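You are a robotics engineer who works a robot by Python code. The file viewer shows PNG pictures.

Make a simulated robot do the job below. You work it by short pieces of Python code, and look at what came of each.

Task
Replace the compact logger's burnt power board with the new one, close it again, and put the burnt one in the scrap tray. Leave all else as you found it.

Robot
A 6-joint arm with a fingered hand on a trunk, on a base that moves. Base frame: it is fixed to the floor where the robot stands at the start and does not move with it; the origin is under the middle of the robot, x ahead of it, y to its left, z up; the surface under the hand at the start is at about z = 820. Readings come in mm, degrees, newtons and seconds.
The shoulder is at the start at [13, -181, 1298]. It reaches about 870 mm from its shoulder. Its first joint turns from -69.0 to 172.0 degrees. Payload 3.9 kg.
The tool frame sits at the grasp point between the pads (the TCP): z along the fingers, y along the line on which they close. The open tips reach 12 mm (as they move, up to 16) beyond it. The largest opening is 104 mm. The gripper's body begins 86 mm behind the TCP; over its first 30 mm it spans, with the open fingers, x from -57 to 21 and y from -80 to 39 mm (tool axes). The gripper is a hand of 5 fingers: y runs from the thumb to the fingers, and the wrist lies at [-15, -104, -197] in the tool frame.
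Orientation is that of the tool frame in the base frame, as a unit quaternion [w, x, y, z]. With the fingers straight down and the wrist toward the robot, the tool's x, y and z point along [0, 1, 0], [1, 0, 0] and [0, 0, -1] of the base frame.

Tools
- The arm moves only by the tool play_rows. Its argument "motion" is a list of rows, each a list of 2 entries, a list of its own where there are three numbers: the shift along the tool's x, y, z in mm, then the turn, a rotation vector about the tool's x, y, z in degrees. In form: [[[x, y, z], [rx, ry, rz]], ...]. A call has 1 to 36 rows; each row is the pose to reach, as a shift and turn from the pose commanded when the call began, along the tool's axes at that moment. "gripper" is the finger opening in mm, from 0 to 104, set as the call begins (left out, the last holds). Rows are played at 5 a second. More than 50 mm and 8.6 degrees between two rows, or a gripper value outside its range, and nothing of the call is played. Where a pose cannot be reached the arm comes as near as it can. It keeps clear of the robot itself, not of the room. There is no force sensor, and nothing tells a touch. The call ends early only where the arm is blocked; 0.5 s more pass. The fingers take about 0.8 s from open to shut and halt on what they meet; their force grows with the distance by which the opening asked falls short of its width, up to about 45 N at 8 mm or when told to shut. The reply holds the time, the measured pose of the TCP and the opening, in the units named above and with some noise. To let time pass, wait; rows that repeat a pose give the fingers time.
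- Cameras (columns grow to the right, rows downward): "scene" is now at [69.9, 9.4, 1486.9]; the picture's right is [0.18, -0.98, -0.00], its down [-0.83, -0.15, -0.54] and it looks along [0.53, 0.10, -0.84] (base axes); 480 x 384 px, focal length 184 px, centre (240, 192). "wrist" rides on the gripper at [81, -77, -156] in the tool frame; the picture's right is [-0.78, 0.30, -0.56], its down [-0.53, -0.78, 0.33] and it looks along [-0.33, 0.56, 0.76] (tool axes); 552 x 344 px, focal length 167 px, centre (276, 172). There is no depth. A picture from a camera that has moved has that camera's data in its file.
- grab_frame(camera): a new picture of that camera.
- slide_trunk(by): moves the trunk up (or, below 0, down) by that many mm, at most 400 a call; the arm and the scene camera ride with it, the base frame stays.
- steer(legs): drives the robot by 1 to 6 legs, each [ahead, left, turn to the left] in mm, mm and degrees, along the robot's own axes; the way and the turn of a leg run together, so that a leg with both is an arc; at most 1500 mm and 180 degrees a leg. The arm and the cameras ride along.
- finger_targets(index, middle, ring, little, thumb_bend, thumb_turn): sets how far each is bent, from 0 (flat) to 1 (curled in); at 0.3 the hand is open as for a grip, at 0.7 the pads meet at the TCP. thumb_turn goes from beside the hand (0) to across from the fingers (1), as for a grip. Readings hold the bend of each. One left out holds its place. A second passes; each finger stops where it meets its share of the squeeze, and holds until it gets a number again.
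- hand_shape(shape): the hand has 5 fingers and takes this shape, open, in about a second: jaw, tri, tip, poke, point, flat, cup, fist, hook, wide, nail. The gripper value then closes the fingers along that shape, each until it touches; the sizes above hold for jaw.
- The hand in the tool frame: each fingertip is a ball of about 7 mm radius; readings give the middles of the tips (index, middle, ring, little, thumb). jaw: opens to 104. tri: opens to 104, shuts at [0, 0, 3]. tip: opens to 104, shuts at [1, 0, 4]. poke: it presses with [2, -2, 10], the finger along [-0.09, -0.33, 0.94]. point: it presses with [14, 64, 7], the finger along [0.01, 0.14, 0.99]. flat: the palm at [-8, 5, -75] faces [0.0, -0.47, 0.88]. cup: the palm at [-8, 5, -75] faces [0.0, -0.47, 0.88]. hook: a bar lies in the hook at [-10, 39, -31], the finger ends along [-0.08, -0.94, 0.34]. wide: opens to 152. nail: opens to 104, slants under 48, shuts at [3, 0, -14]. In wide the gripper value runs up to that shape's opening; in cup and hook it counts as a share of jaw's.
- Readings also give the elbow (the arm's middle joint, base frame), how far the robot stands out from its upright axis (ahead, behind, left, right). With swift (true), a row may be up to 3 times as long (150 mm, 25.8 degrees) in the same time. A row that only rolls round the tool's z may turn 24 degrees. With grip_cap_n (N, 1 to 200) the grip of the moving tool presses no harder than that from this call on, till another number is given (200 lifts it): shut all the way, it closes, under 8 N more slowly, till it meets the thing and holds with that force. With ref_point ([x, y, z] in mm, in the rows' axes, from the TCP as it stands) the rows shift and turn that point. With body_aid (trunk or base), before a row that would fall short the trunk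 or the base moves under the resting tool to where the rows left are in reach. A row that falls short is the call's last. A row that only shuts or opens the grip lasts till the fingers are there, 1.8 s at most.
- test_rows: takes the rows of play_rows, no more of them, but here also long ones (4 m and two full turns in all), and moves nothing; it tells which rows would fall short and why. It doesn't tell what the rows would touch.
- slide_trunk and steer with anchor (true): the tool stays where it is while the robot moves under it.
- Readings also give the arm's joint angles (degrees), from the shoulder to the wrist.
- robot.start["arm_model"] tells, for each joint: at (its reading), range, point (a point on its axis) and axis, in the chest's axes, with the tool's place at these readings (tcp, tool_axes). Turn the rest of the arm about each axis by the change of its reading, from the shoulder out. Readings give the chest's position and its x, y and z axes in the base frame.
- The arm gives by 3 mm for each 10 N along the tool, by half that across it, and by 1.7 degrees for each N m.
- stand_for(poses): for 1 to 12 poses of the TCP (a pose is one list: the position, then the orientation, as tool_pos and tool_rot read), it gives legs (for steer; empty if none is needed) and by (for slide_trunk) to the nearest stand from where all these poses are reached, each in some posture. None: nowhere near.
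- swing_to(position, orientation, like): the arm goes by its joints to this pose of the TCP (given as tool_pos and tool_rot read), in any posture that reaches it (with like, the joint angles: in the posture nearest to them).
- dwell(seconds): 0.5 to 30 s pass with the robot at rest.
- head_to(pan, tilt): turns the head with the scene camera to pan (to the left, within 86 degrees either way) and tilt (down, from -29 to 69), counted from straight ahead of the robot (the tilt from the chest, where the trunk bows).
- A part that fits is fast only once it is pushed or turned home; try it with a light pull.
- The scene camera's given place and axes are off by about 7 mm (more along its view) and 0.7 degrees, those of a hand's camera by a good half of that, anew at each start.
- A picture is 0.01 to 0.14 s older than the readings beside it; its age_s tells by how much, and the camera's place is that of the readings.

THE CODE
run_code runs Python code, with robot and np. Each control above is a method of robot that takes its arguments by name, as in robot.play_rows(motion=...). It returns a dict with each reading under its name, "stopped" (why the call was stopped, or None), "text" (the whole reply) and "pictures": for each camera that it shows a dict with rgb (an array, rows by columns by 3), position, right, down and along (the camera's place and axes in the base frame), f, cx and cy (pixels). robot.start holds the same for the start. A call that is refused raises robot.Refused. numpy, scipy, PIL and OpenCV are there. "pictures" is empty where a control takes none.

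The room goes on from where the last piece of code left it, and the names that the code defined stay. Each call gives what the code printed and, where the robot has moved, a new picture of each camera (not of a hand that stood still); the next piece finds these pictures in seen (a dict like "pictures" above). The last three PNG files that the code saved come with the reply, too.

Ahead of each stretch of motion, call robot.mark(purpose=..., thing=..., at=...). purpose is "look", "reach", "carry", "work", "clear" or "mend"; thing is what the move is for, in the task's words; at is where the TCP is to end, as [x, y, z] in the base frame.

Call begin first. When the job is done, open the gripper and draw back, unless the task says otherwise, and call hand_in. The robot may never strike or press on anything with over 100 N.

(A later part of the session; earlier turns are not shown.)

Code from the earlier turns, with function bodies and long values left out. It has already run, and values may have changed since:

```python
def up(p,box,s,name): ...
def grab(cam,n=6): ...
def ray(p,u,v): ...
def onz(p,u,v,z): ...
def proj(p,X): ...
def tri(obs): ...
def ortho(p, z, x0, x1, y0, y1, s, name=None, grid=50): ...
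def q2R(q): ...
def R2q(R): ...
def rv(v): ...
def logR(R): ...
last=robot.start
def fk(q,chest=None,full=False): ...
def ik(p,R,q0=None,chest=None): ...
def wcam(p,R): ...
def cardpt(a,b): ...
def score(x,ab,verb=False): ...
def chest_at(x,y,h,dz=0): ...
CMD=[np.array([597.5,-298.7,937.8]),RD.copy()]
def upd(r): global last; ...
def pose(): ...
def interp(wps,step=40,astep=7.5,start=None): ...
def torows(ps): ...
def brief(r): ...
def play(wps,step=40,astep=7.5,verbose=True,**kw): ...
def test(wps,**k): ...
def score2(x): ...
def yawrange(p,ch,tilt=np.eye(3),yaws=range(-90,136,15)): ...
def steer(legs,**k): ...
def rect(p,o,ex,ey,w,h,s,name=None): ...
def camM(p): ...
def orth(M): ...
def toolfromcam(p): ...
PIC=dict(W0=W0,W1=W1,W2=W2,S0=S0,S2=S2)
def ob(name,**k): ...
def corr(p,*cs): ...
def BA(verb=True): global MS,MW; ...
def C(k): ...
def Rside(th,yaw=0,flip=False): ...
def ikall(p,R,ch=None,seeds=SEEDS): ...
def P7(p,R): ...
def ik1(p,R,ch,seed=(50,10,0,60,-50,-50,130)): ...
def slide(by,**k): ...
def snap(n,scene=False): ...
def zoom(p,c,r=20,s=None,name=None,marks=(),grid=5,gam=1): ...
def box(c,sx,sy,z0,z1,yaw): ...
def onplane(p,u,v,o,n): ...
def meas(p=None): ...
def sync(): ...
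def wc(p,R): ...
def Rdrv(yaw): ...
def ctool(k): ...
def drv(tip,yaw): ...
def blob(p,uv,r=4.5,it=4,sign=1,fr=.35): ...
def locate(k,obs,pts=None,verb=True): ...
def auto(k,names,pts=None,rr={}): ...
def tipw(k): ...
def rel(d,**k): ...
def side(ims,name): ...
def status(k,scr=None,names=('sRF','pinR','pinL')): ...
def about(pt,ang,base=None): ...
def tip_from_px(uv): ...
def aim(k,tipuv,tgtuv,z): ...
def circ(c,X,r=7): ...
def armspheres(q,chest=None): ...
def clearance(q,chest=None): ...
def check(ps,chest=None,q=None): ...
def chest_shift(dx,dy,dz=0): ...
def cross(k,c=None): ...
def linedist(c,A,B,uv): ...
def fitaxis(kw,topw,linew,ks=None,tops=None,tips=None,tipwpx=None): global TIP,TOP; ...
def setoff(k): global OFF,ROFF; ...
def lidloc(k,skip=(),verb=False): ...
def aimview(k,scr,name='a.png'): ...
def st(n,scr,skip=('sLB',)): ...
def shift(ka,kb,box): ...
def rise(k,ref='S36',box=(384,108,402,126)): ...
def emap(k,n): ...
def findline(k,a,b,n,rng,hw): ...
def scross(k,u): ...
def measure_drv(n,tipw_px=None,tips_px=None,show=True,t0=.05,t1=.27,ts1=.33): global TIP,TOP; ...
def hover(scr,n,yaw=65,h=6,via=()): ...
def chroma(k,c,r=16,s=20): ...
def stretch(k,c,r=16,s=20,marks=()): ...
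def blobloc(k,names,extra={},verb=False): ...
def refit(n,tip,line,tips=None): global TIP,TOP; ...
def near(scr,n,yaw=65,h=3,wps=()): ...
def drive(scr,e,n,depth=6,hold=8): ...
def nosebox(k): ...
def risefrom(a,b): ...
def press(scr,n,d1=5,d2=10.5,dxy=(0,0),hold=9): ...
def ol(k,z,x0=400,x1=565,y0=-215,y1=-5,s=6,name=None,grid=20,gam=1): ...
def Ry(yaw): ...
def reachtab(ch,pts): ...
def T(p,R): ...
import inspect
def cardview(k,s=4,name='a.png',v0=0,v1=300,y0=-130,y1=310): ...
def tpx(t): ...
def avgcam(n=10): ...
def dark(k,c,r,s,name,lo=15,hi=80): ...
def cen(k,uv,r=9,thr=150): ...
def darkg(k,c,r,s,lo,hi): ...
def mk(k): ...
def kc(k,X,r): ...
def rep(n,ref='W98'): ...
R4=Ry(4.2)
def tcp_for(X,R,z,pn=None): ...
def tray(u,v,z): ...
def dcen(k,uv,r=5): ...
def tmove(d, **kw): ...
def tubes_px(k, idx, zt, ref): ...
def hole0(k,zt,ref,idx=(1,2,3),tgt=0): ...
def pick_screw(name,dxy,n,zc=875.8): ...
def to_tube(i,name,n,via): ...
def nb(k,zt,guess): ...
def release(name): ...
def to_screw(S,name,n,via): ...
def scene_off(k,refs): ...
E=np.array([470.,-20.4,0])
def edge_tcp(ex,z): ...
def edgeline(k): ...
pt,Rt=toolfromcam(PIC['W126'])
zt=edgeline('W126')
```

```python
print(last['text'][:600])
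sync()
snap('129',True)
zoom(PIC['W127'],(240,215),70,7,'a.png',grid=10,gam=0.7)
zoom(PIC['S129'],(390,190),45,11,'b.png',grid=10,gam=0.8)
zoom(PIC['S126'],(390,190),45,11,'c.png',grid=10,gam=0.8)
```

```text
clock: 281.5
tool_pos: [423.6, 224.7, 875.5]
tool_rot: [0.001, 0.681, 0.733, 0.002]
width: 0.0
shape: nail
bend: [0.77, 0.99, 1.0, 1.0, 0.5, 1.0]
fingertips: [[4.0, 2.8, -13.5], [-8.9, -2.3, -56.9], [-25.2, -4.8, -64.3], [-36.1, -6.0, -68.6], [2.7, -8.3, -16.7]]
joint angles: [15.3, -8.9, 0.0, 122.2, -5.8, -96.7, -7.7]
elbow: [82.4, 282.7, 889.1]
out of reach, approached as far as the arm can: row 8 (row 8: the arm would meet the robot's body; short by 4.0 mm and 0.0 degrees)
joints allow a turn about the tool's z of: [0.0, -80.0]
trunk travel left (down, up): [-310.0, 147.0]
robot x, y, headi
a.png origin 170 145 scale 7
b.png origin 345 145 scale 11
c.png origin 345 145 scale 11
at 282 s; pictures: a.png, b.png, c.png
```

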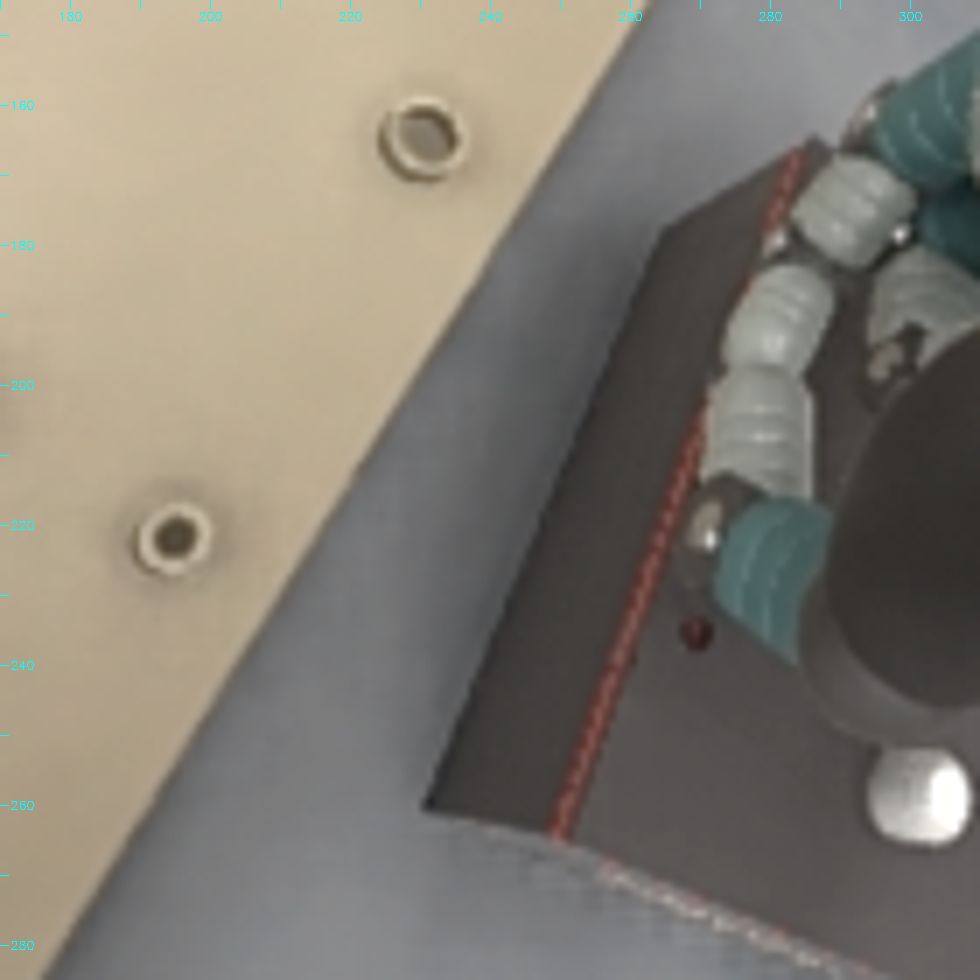

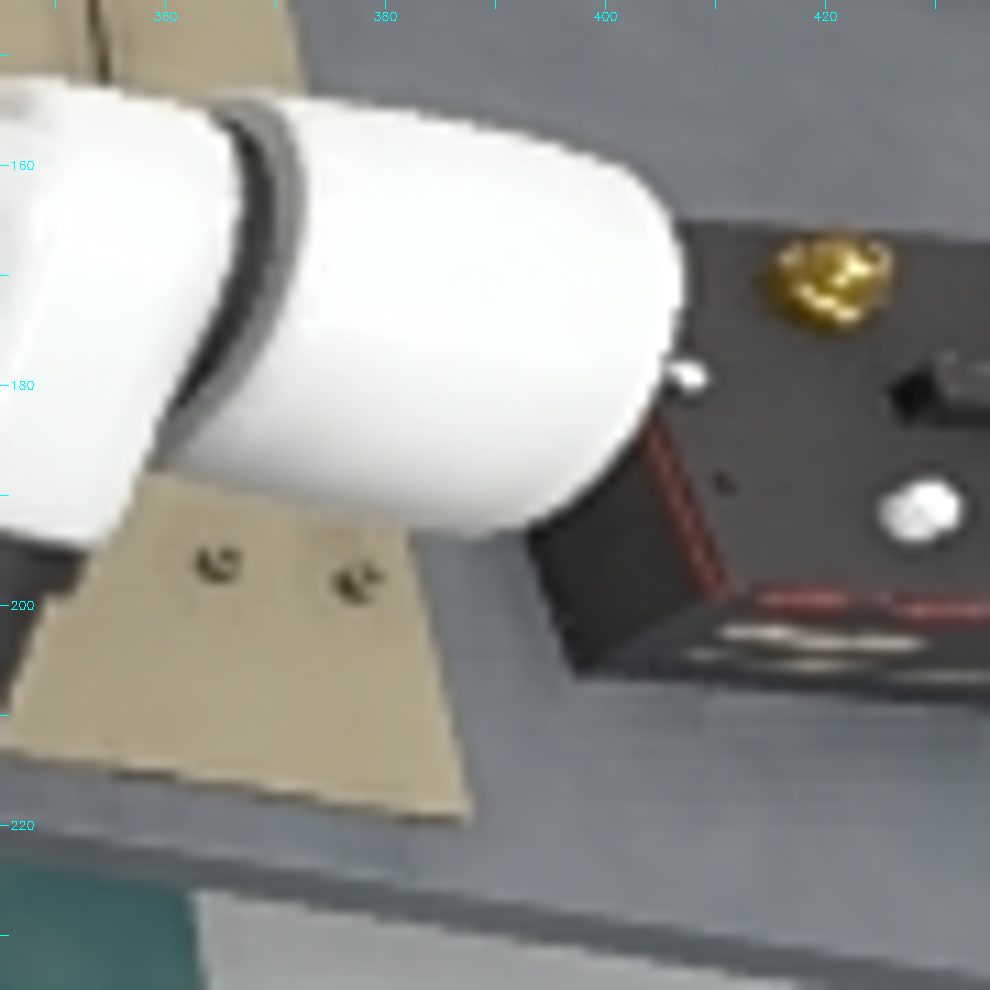

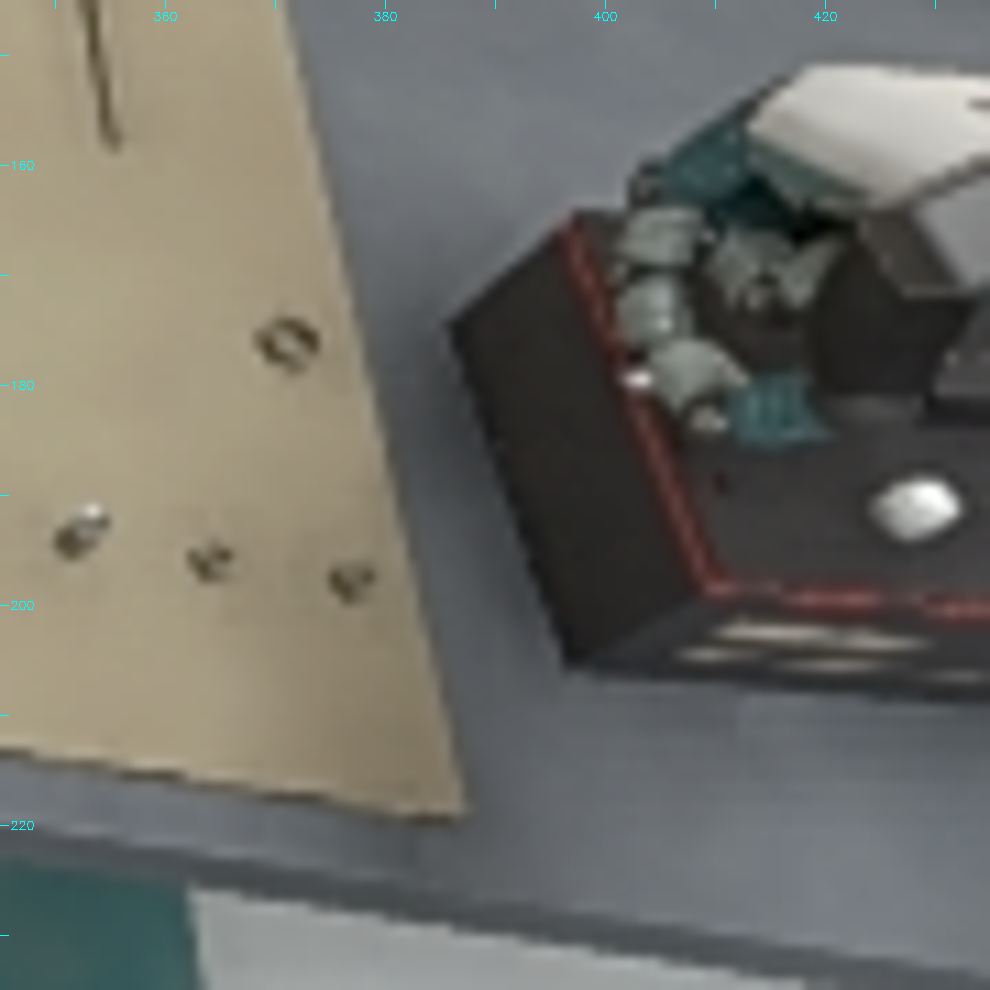

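```python
robot.mark(purpose="mend", thing="dropped lid screw", at=[472,-38,905])
play([(np.array([430,180,885.]),R4),(np.array([465,10,908.]),R4),(np.array([474,-40,905.]),R4)],gripper=20)
snap('130',True); pt,Rt=toolfromcam(PIC['W130']); print(pt)
zoom(PIC['W130'],(262,198),30,15,'a.png',grid=5,gam=0.8)
```

```text
t 283.9 stop None pos [475.3 -38.7 907.1] err [1.3 1.3 2.1] rerr [-0.   0.3  0. ] w 19.1 q [20.0, 48.5, 0.0, 100.1, 48.5, -76.6, 3.9]
[475.81 -39.39 907.65]
a.png origin 232 168 scale 15
at 284 s; pictures: scene, wrist, a.png
```

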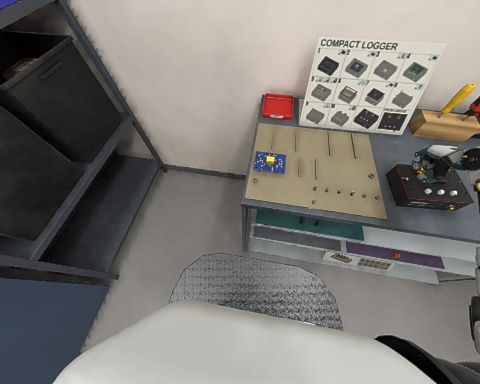

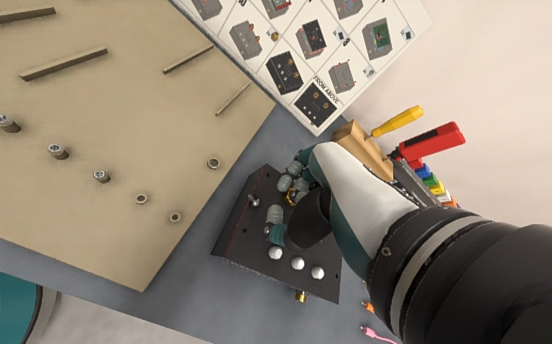

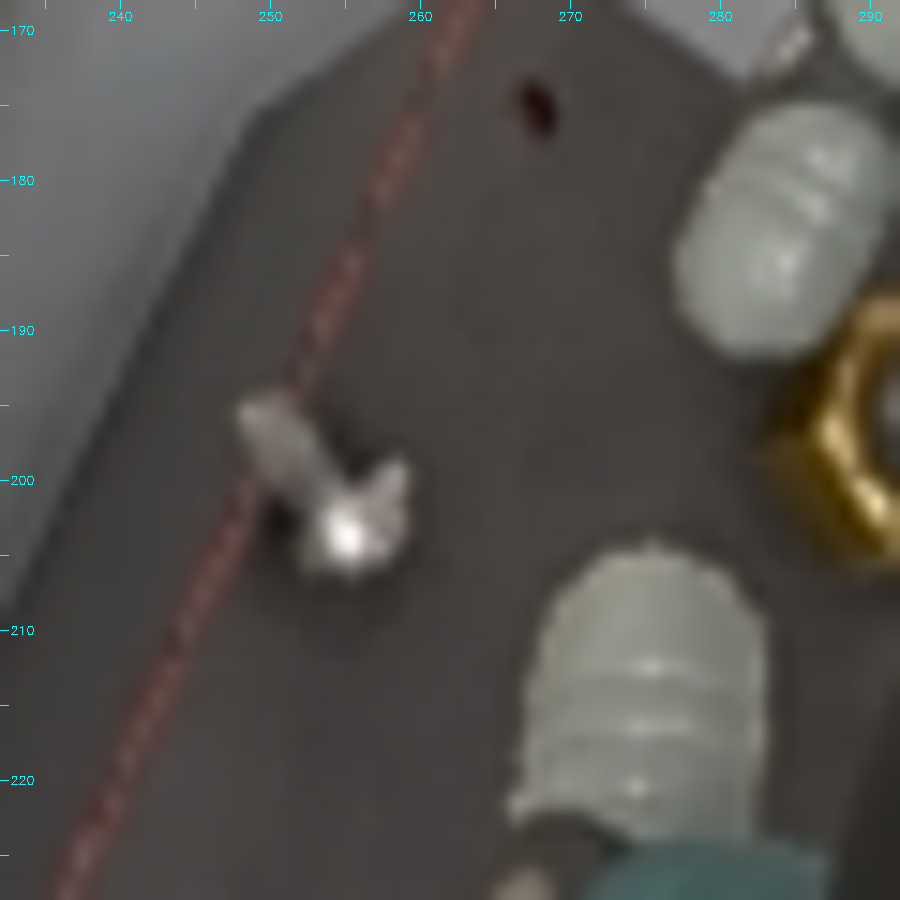

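```python
p=C('W130')
hd=onz(p,255.6,203.6,885.6); tp=onz(p,249.2,195.8,884); pin=onz(p,258.3,199.3,883); hole=onz(p,267.8,175.3,882)
print(hd,tp,pin,hole,np.linalg.norm(hd-tp),np.degrees(np.arctan2(*(tp-hd)[[1,0]])))
zoom(PIC['W130'],(254,200),10,45,'a.png',grid=5,gam=0.8)
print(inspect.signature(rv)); print(rv([0,0,90]).round(2))
print([ (j['at'],j['range']) for j in robot.start['arm_model']['joints']] if 'joints' in robot.start['arm_model'] else robot.start['arm_model'].keys())
```

```text
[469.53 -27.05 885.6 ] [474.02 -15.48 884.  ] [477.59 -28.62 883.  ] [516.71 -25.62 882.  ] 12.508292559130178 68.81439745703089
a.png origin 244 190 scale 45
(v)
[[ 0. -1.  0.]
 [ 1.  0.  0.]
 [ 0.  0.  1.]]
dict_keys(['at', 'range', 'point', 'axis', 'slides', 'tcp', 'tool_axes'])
at 284 s; pictures: a.png
```

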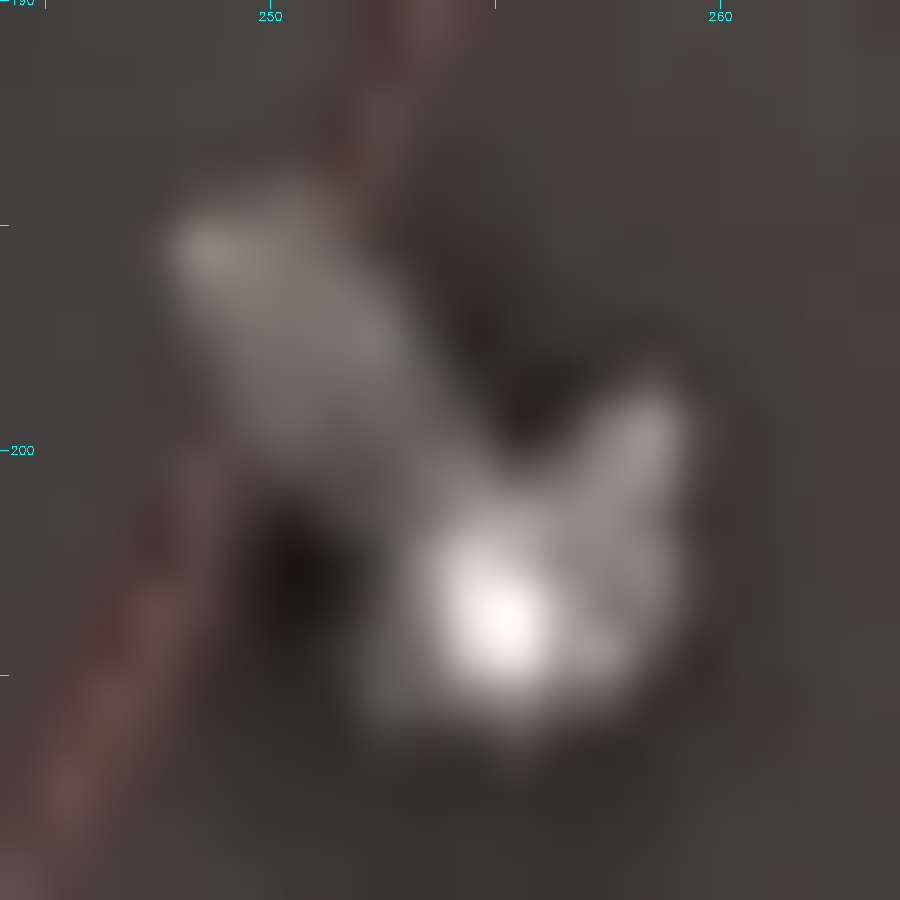

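```python
am=robot.start['arm_model']; print(am['range'])
def Rt_(yaw,tilt): return Ry(yaw)@rv([0,tilt,0])
print(Rt_(0,22).round(2), Rt_(0,-55).round(2))
for yaw in (-21,):
    for t in (20,25): print('pick',yaw,t,check([(np.array([470,-30,878.]),Rt_(yaw,t))]))
for yaw in (0,20,40,60,80,100):
    for t in (-45,-55):
        R=Rt_(yaw,t); P=np.array([421,243,852.])-R@np.array([3,-2,-7.])
        print(yaw,t,check([(P,R)]),check([(P-[0,165,0],R)])[:3])
```

```text
[[-66.0, 170.0], [-23.0, 147.0], [0.0, 0.0], [2.0, 144.0], [-164.0, 164.0], [-115.0, 115.0], [-172.0, 172.0]]
[[ 0.    1.    0.  ]
 [ 0.93  0.    0.37]
 [ 0.37  0.   -0.93]] [[ 0.    1.    0.  ]
 [ 0.57  0.   -0.82]
 [-0.82  0.   -0.57]]
pick -21 20 (0.0, 42.7, [8, 53, 101, 50, -61, 38], (33, 'logger', 13))
pick -21 25 (0.0, 43.9, [6, 56, 100, 56, -55, 38], (28, 'logger', 13))
0 -45 (58.1, 0.0, [12, -23, 97, -57, -65, -15], (46, 'bench', 14)) (0.0, 19.4, [8, -4, 108, -40, -70, -17])
0 -55 (61.5, 0.0, [8, -23, 88, -80, -55, 0], (-13, 'bench', 14)) (0.0, 16.5, [6, -7, 103, -53, -62, -16])
20 -45 (46.2, 0.0, [5, -23, 113, -32, -60, -46], (53, 'bench', 14)) (0.0, 26.6, [2, 5, 117, -18, -65, -33])
20 -55 (58.1, 0.0, [-1, -23, 102, -57, -36, -28], (-14, 'bench', 14)) (0.0, 22.9, [-1, 0, 114, -31, -54, -35])
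40 -45 (17.0, 0.0, [0, -23, 122, -14, -62, -70], (68, 'bench', 14)) (0.0, 21.0, [-5, 21, 123, 7, -59, -42])
40 -55 (29.7, 0.0, [-4, -23, 121, -13, -50, -76], (48, 'bench', 14)) (0.0, 22.5, [-8, 15, 121, -3, -49, -48])
60 -45 (0.0, 9.0, [-1, -14, 128, 6, -71, -83], (73, 'bench', 13)) (0.0, 20.8, [-10, 41, 123, 35, -46, -52])
60 -55 (0.0, 5.1, [-6, -18, 128, 6, -59, -93], (61, 'bench', 13)) (0.0, 21.0, [-14, 36, 123, 25, -37, -57])
80 -45 (0.0, 15.9, [0, 5, 128, 34, -76, -86], (73, 'bench', 13)) (0.0, 25.5, [-11, 58, 119, 72, -38, -80])
80 -55 (0.0, 14.8, [-5, 4, 129, 34, -64, -95], (61, 'bench', 13)) (0.0, 24.3, [-17, 58, 120, 69, -25, -85])
100 -45 (0.0, 21.1, [4, 20, 123, 60, -78, -96], (60, 'bench', 14)) (0.0, 37.2, [-1, 59, 107, 101, -56, -113])
100 -55 (0.0, 19.7, [-2, 23, 124, 63, -65, -105], (41, 'bench', 14)) (0.0, 37.2, [-7, 63, 107, 113, -43, -129])
at 284 s; pictures: none, as the robot has not moved
```

```python
CMD[0]=CMD[0]+np.array([0.9,0.8,1.7]); CMD[1]=rv([0,0.25,0])@CMD[1]
RP=Rt_(-21,22); HD=np.array([469.7,-26.5,885.6]); PP=np.array([3,-1.5,-8.2])
pP=HD-RP@PP; print(pP)
robot.mark(purpose="reach", thing="dropped lid screw", at=pP.round(1).tolist())
play([(pP+[0,-3,20],RP),(pP+[0,0,8],RP)],gripper=15)
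print(last['fingertips'])
snap('131'); pt,Rt=toolfromcam(PIC['W131']); print(pt)
tg=RP.T@(HD-(pP+[0,0,8]))
zoom(PIC['W131'],(274,200),18,25,'a.png',grid=5,gam=0.7,marks=[tpx(tg),tpx(tg+RP.T@(tp-hd))])
```

```text
[471.2  -26.77 876.87]
t 285.6 stop None pos [473.5 -26.7 883.4] err [ 2.3  0.1 -1.5] rerr [-0.1 -0.  -0.2] w 15.6 q [8.1, 54.4, 0.0, 102.3, 51.6, -59.7, 39.6]
[[2.8, 16.2, -13.6], [-8.8, -5.1, -47.5], [-25.5, -7.4, -54.6], [-35.8, -8.5, -62.7], [1.7, -15.7, -14.9]]
[472.73 -28.02 884.71]
a.png origin 256 182 scale 25
at 286 s; pictures: scene, wrist, a.png
```

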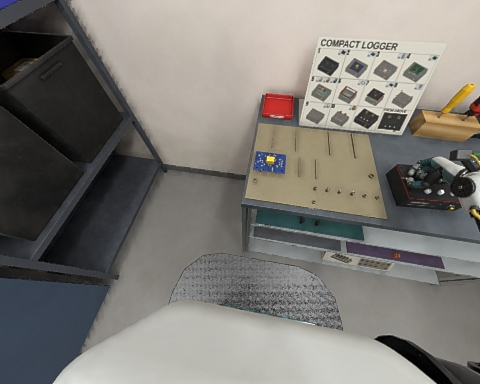

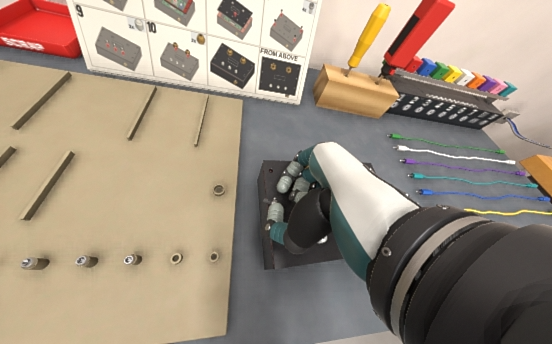

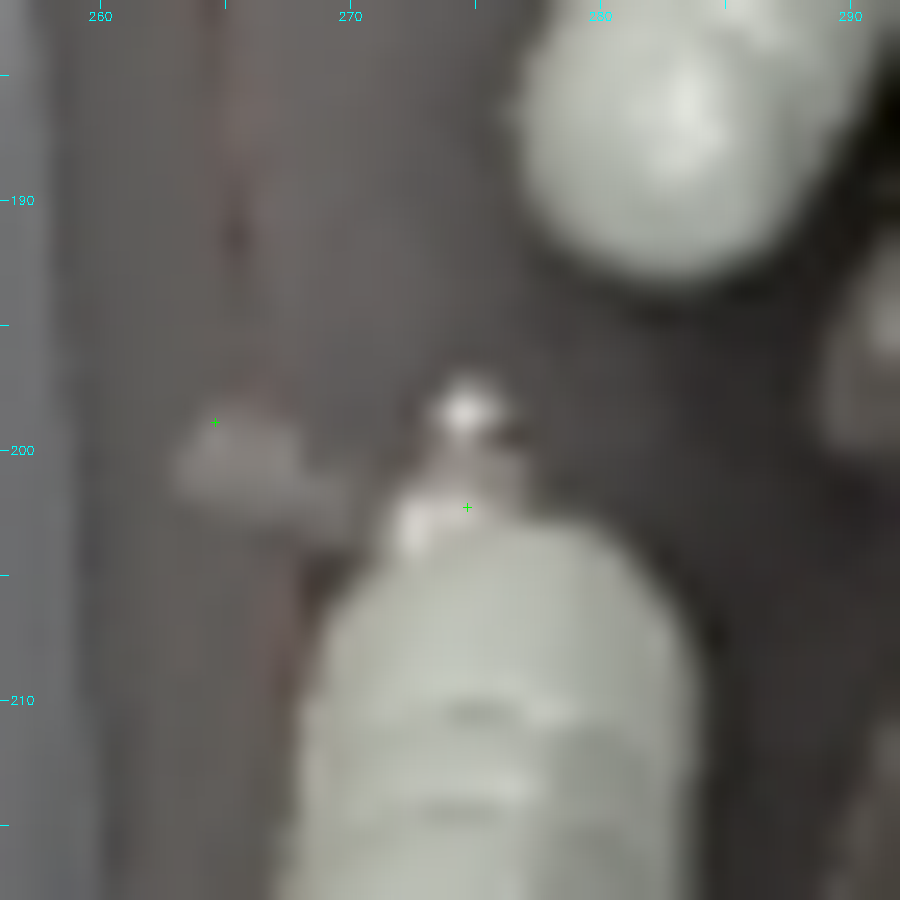

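```python
pP2=pP+RP@np.array([0,-1.7,0])
play([(pP2+[0,0,3],RP),(pP2+[0,0,-0.3],RP)])
print(last['fingertips'])
snap('132'); pt,Rt=toolfromcam(PIC['W132']); print(pt)
zoom(PIC['W132'],(274,200),18,25,'a.png',grid=5,gam=0.7,marks=[tpx(PP),tpx(PP+RP.T@(tp-hd))])
```

```text
t 286.3 stop None pos [469.7 -28.8 878.7] err [ 0.1 -2.6  2.1] rerr [-0.8 -0.3 -0. ] w 15.6 q [7.6, 53.8, 0.0, 102.2, 50.5, -59.2, 39.2]
[[2.8, 16.2, -13.6], [-8.8, -5.1, -47.5], [-25.5, -7.4, -54.6], [-35.8, -8.5, -62.7], [1.7, -15.7, -14.9]]
[470.29 -27.04 880.73]
a.png origin 256 182 scale 25
at 286 s; pictures: scene, wrist, a.png
```

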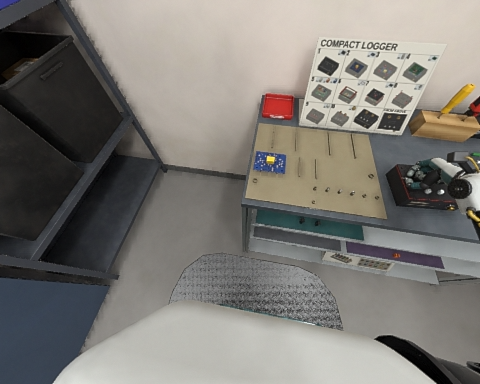

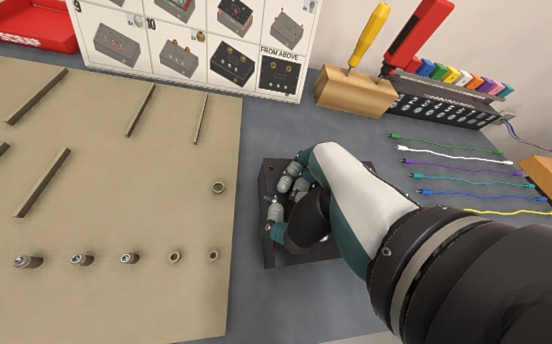

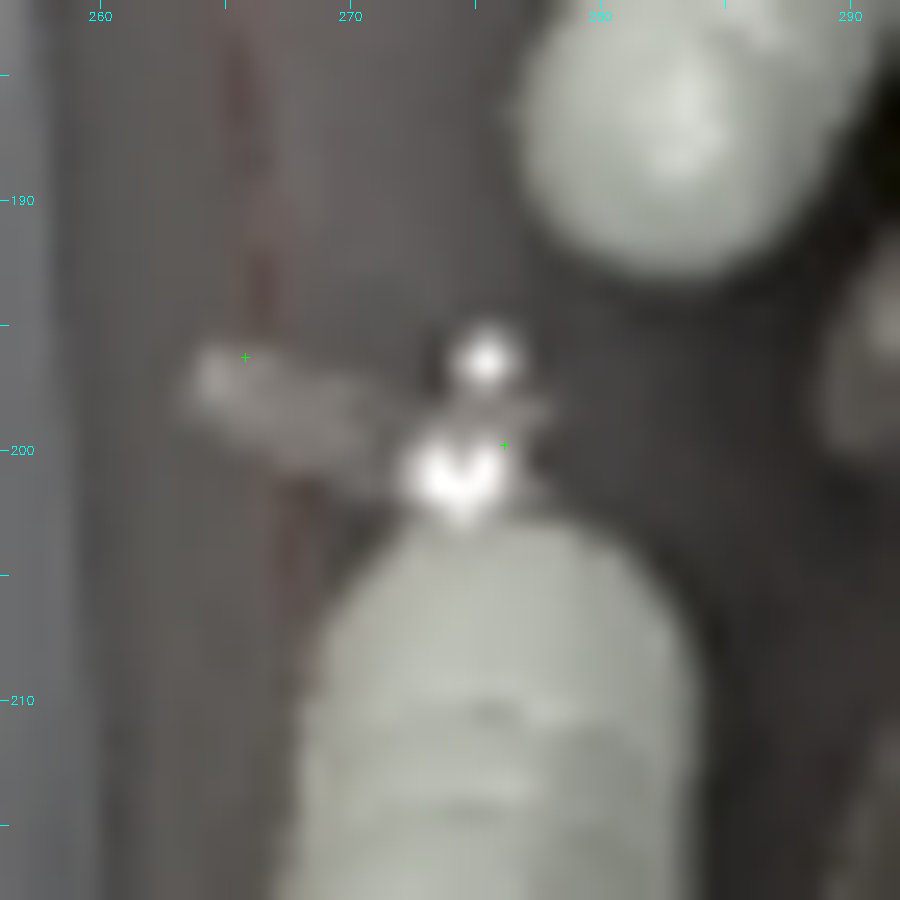

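```python
RP=Rt_(-21,16); pP2=HD-RP@(PP+[0,1.5,0]); print(pP2)
play([(pP2+[0,0,2],RP),(pP2+[0,0,-0.8],RP)])
print(last['fingertips'])
snap('133'); pt,Rt=toolfromcam(PIC['W133']); print(pt)
zoom(PIC['W133'],(274,200),18,25,'a.png',grid=5,gam=0.7,marks=[tpx(PP),tpx(PP+RP.T@(tp-hd))])
```

```text
[469.48 -27.08 876.89]
t 287.0 stop None pos [470.7 -26.9 877. ] err [1.2 0.2 0.9] rerr [-0.1 -0.2 -0. ] w 15.7 q [10.1, 49.8, 0.0, 102.8, 43.6, -65.6, 37.5]
[[2.8, 16.2, -13.6], [-8.8, -5.1, -47.5], [-25.5, -7.4, -54.6], [-37.3, -7.6, -61.8], [3.8, -15.1, -14.6]]
[471.68 -27.92 876.71]
a.png origin 256 182 scale 25
at 287 s; pictures: scene, wrist, a.png
```

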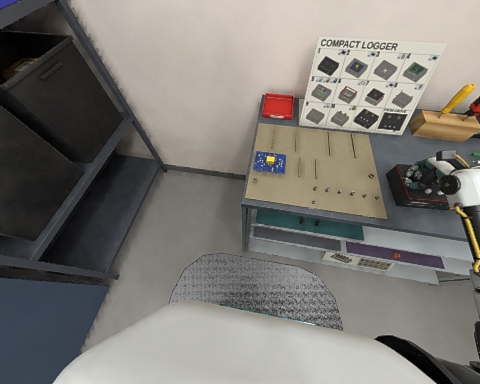

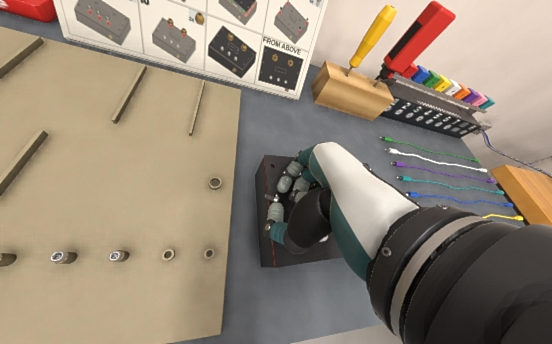

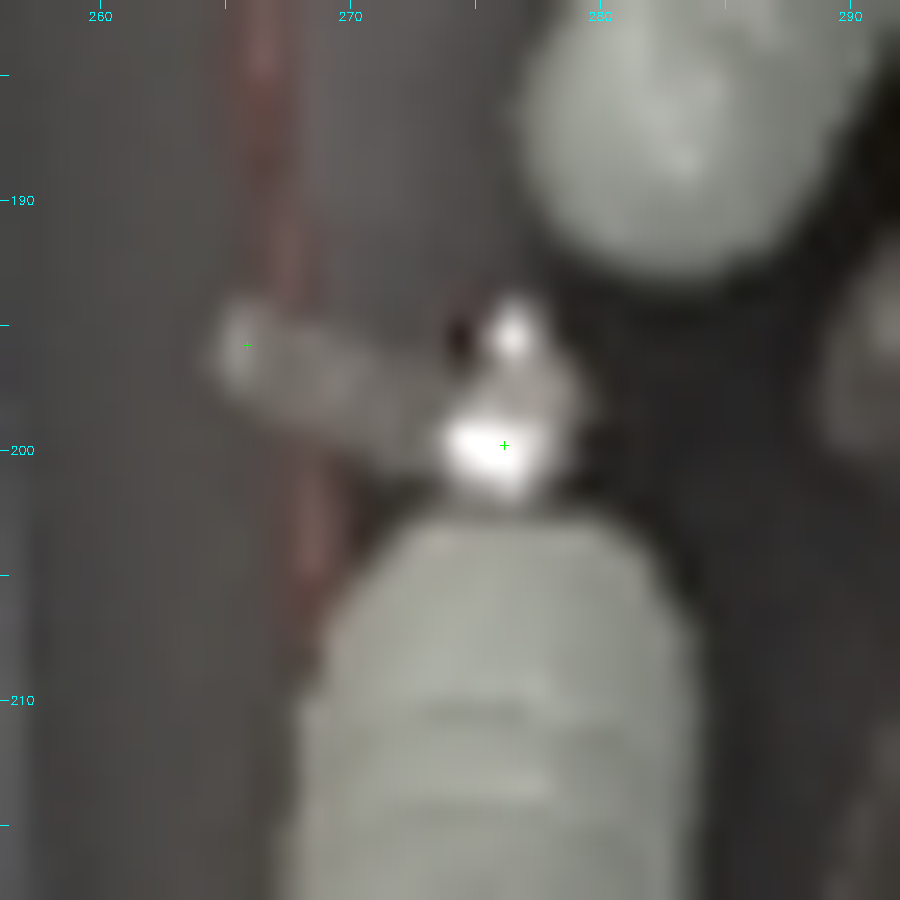

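```python
robot.mark(purpose="mend", thing="dropped lid screw", at=(pP2+[0,0,9]).round(1).tolist())
play([(pP2+[0,0,-0.8],RP)]*3,gripper=0,grip_cap_n=5)
print(last['fingertips'])
snap('134')
play([(pP2+[0,0,3],RP),(pP2+[0,0,9],RP)])
print(last['fingertips'])
snap('135')
zoom(PIC['W134'],(274,200),18,20,'a.png',grid=5,gam=0.7)
zoom(PIC['W135'],(274,200),18,20,'b.png',grid=5,gam=0.7)
```

```text
t 288.4 stop None pos [471.7 -28.2 876. ] err [ 2.2 -1.1 -0.1] rerr [-0.1 -0.2 -0. ] w 7.4 q [10.2, 49.9, 0.0, 102.8, 43.6, -65.6, 37.4]
[[3.7, 9.2, -13.8], [-8.4, -3.7, -52.5], [-23.5, -6.6, -58.8], [-35.7, -7.2, -66.3], [3.4, -10.1, -17.7]]
t 289.3 stop None pos [470.4 -26.5 885. ] err [ 0.9  0.6 -0.9] rerr [ 0.1 -0.1  0. ] w 0.1 q [10.1, 51.1, 0.0, 103.8, 44.5, -66.1, 38.5]
[[3.3, 5.3, -12.8], [-9.0, -3.7, -50.4], [-24.8, -7.2, -56.4], [-35.0, -8.2, -64.0], [1.9, -7.8, -14.3]]
a.png origin 256 182 scale 20
b.png origin 256 182 scale 20
at 289 s; pictures: scene, wrist, a.png, b.png
```

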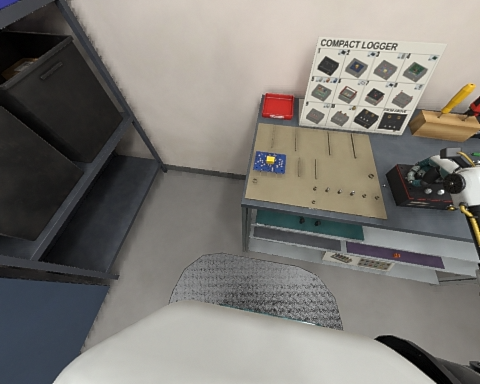

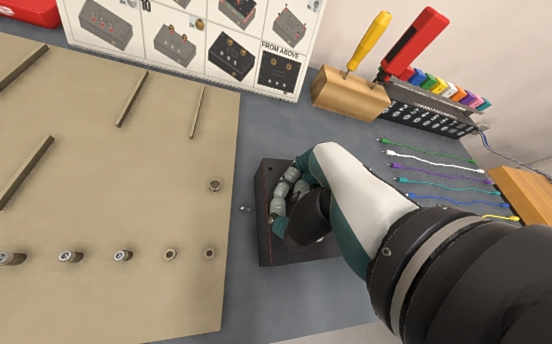

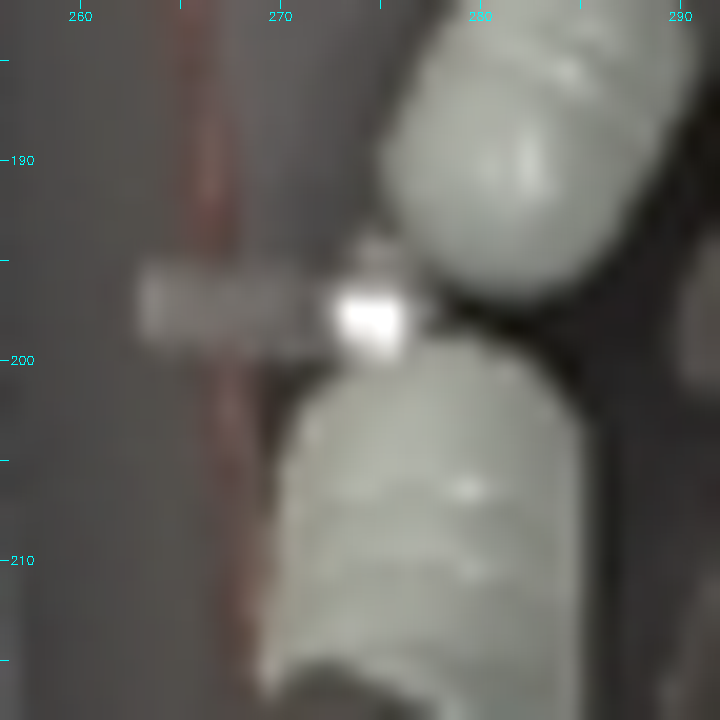

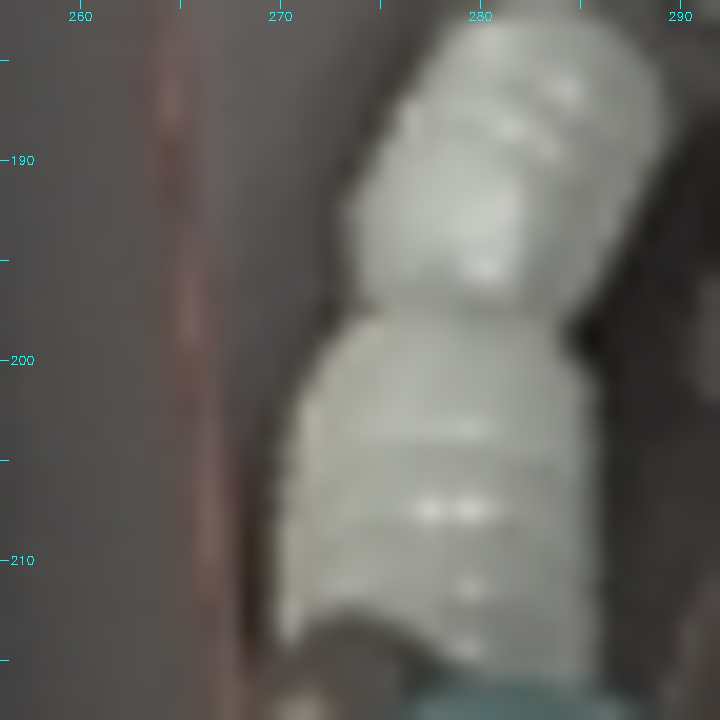

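```python
snap('136',True)
zoom(PIC['W136'],(245,208),14,32,'a.png',grid=5,gam=0.8)
zoom(PIC['S136'],(385,186),14,32,'b.png',grid=5,gam=0.8)
p=C('W136')
print(onz(p,245,208,823),onz(p,245,208,826),[onz(p,*uv,824) for uv in ((233,208),)],onz(p,255.5,208,821))
```

```text
a.png origin 231 194 scale 32
b.png origin 371 172 scale 32
[477.69  -3.53 823.  ] [476.78  -3.07 826.  ] [array([476.56,  13.6 , 824.  ])] [479.06 -19.56 821.  ]
at 289 s; pictures: a.png, b.png
```

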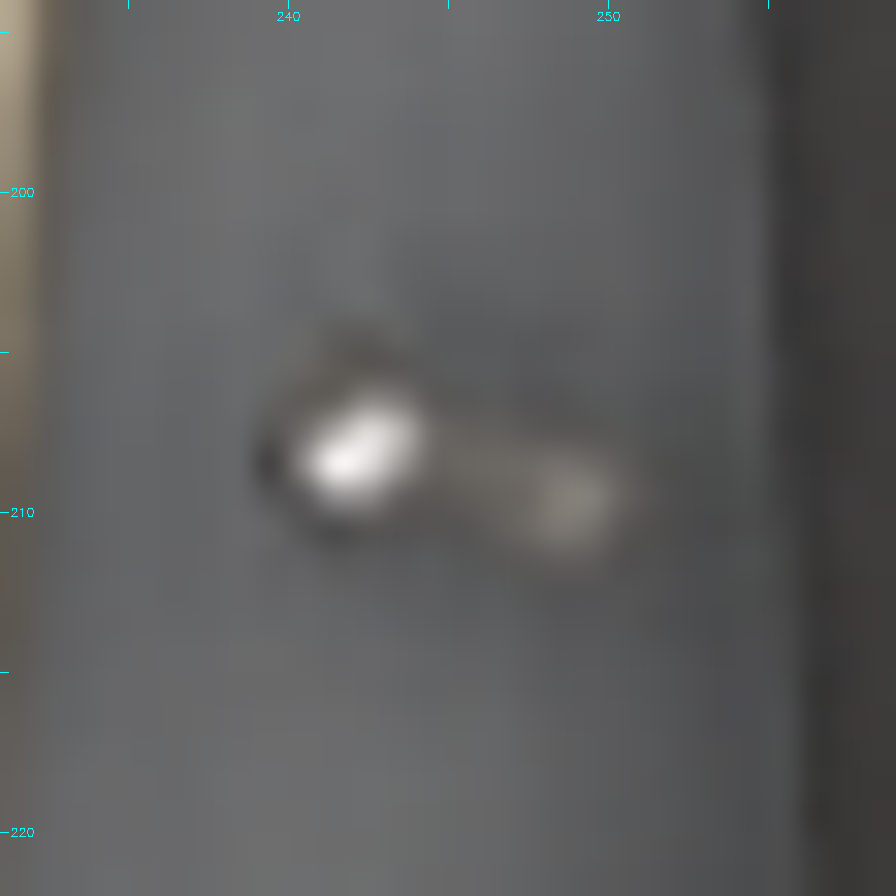

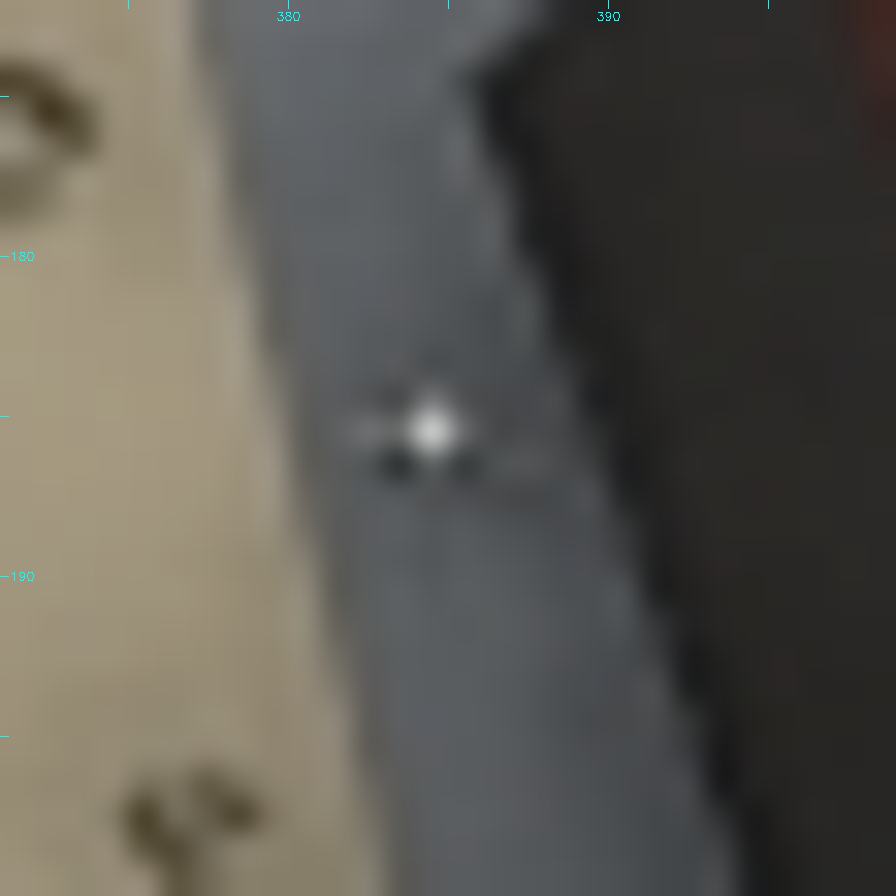

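```python
SCREW4=dict(head=onz(C('W136'),242,208,825),tip=onz(C('W136'),249.8,209.7,823.5)); print(SCREW4)
pH=np.array([473.6,-101.5,0.])
robot.mark(purpose="reach", thing="lid handle", at=[473.6,-101.5,894])
play([(np.array([470,-40,912.]),Rt_(-12,8)),(pH+[0,10,930],R4)],gripper=40)
r=robot.hand_shape(shape='jaw'); upd(r)
play([(pH+[0,y,z],R4) for y,z in ((6,927),(3,924),(0,920),(0,915),(0,909),(0,901),(0,896),(0,893.8))],gripper=22,grip_cap_n=15)
print(last['fingertips'])
snap('137')
zoom(PIC['W137'],(275,203),40,11,'a.png',grid=10)
```

```text
{'head': array([476.88,   1.08, 825.  ]), 'tip': array([475.34, -10.56, 823.5 ])}
t 291.0 stop None pos [474.8 -93.9 929.1] err [ 1.2 -2.4 -0.9] rerr [ 0.  -0.3  0. ] w 40.0 q [22.5, 55.6, 0.0, 93.2, 57.1, -73.6, -1.2]
t 294.1 stop None pos [ 473.3 -100.1  894.2] err [-0.3  1.4  0.4] rerr [-0.1 -0.6 -0.1] w 20.2 q [20.6, 53.7, 0.0, 89.5, 56.2, -69.5, -4.5]
[[5.8, 15.7, 4.0], [-11.2, 17.0, 4.6], [-27.9, 19.3, 0.6], [-42.3, 20.7, -12.6], [0.6, -14.8, 1.9]]
a.png origin 235 163 scale 11
at 294 s; pictures: scene, wrist, a.png
```

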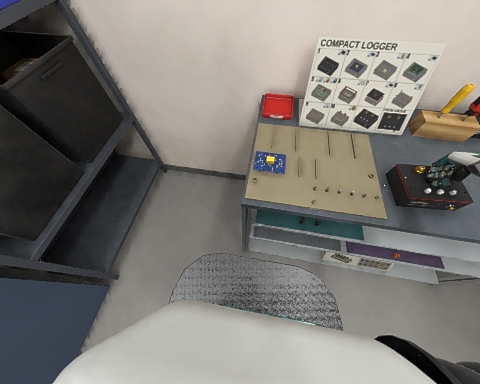

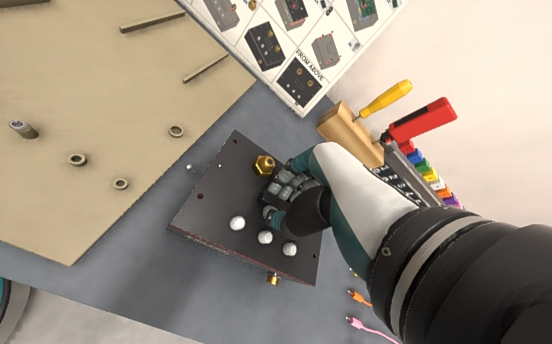

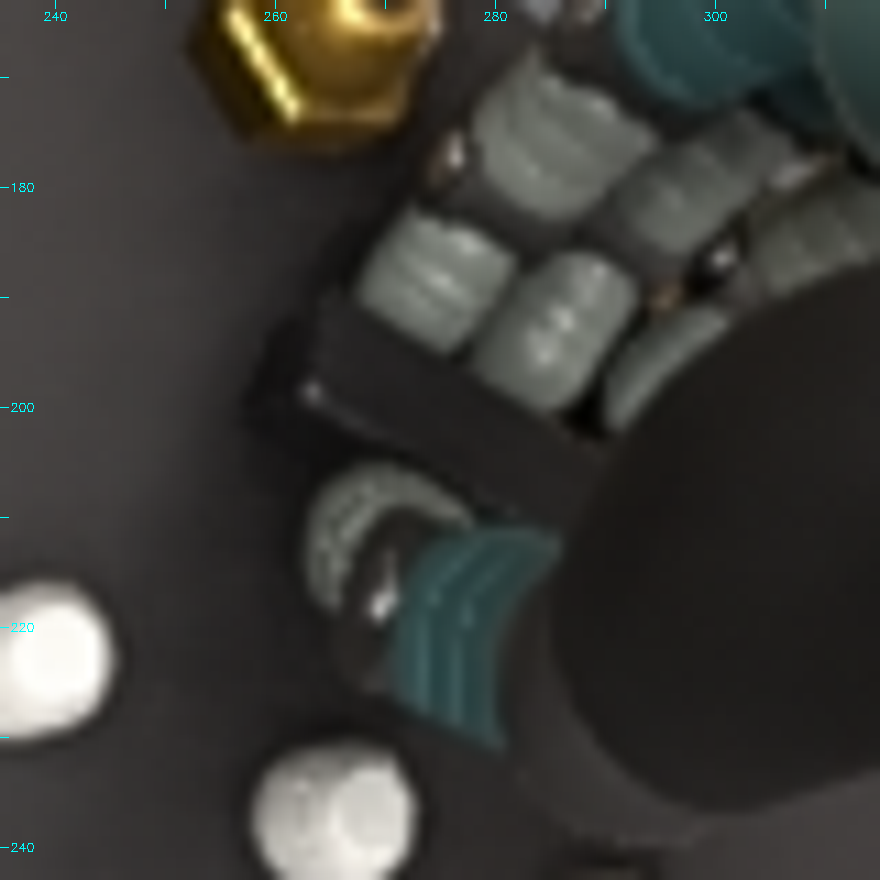

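```python
robot.mark(purpose="work", thing="lid", at=[473.6,-101.5,898])
play([(pH+[0,0,893.8],R4)]*3,gripper=0,grip_cap_n=15)
print(last['fingertips'])
snap('138'); k0=cen('W138',(237,223),12)
play([(pH+[0,0,896],R4),(pH+[0,0,898],R4)])
print(last['fingertips'])
snap('139',True)
print('knob',cen('W139',(237,223),12)-k0)
zoom(PIC['W139'],(250,210),90,5,'a.png',grid=20,gam=0.8)
```

```text
t 295.2 stop None pos [ 474.1 -101.9  893.9] err [ 0.5 -0.4  0.1] rerr [-0.1 -0.3  0. ] w 8.8 q [20.7, 53.6, 0.0, 89.4, 56.2, -69.8, -4.6]
[[5.4, 7.2, 3.2], [-11.5, 10.3, 2.7], [-27.0, 9.9, 0.0], [-42.7, 8.3, -12.5], [0.2, -8.8, 1.7]]
t 296.1 stop None pos [ 474.6 -102.3  898.6] err [ 1.  -0.8  0.6] rerr [ 0.1 -0.4 -0.1] w 6.6 q [20.8, 54.0, 0.0, 89.8, 56.5, -70.0, -4.3]
[[5.4, 7.2, 3.2], [-11.0, 9.3, 2.6], [-28.5, 8.5, -0.3], [-43.3, 6.4, -12.0], [0.2, -9.7, 2.8]]
knob [-1.44  0.71]
a.png origin 160 120 scale 5
at 296 s; pictures: scene, wrist, a.png
```

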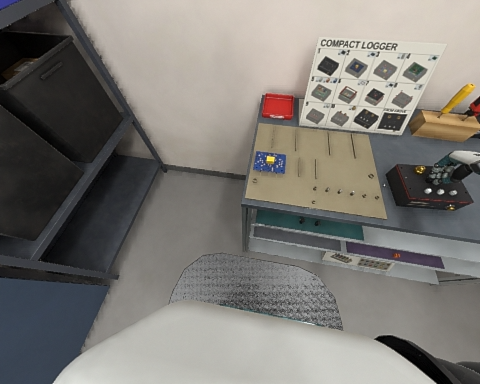

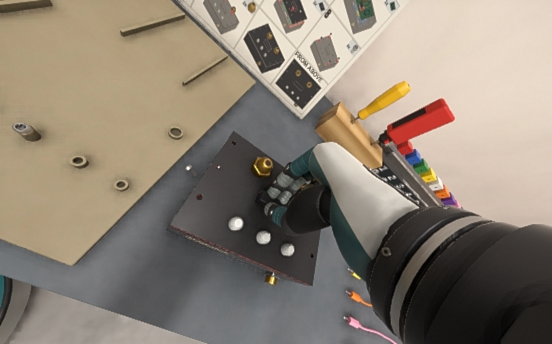

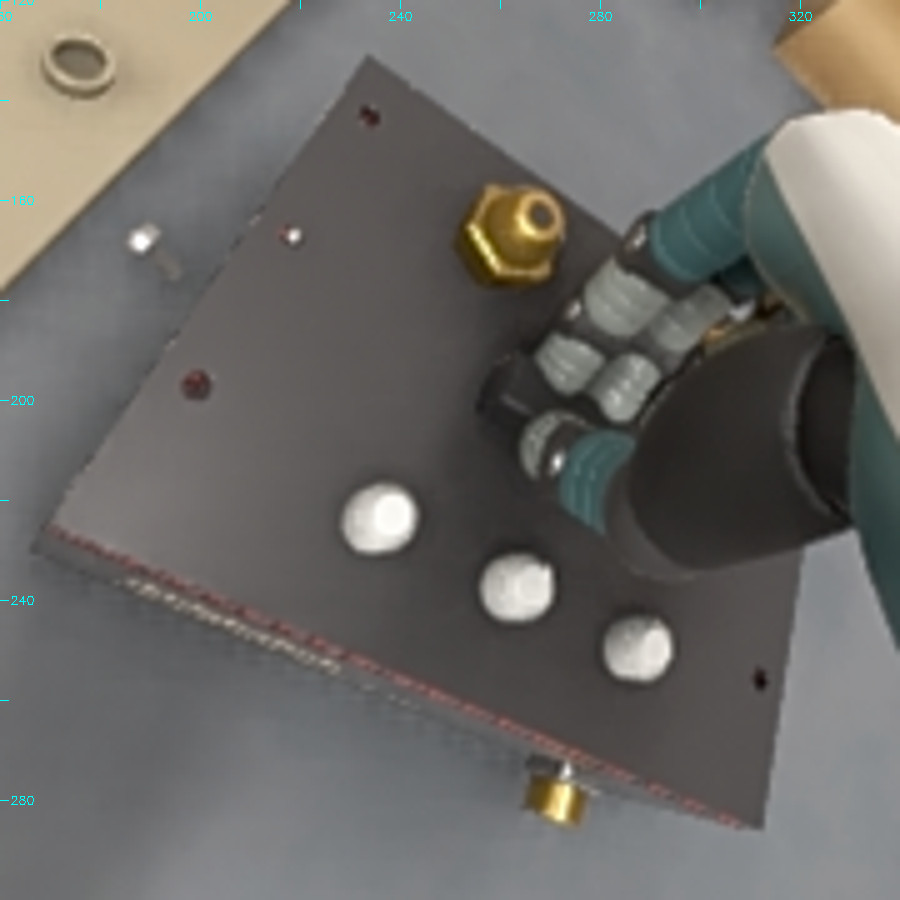

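```python
robot.mark(purpose="mend", thing="lid handle", at=[473.8,-104.5,895])
k1=cen('W139',(237,223),12)
play([(pH+[0,0,895],R4)])
snap('140'); k2=cen('W140',(237,223),12); print('down',k2-k1,last['fingertips'])
play([(pH+[0.2,-3,895],R4)])
snap('141'); k3=cen('W141',(235,222),12); print('along',k3-k2,last['fingertips'])
p=C('W140'); X=np.array([432.8,-75.6,886.5])
print('per mm: z',proj(p,X+[0,0,1])-proj(p,X),'y',proj(p,X+[0,1,0])-proj(p,X),'x',proj(p,X+[1,0,0])-proj(p,X))
zoom(PIC['W141'],(275,203),28,14,'a.png',grid=10,gam=0.7)
```

```text
t 296.7 stop None pos [ 474.6 -102.3  898.2] err [ 1.  -0.8  3.2] rerr [ 0.  -0.5 -0.1] w 5.6 q [20.8, 53.9, 0.0, 89.6, 56.3, -69.9, -4.5]
down [ 0.21 -0.12] [[6.1, 7.9, 3.8], [-11.0, 9.3, 2.6], [-28.5, 8.5, -0.3], [-43.3, 6.4, -12.0], [0.3, -9.4, 2.0]]
t 297.4 stop None pos [ 474.  -104.1  896.5] err [0.2 0.4 1.5] rerr [ 0.1 -0.4 -0.1] w 5.9 q [21.1, 53.9, 0.0, 88.9, 56.7, -69.8, -5.0]
along [-1.56 -0.81] [[6.5, 6.9, 3.2], [-11.0, 9.3, 2.6], [-28.5, 8.5, -0.3], [-43.3, 6.4, -12.0], [0.3, -9.9, 1.8]]
per mm: z [ 0.36 -0.1 ] y [-0.79 -0.48] x [ 0.47 -0.87]
a.png origin 247 175 scale 14
at 297 s; pictures: scene, wrist, a.png
```

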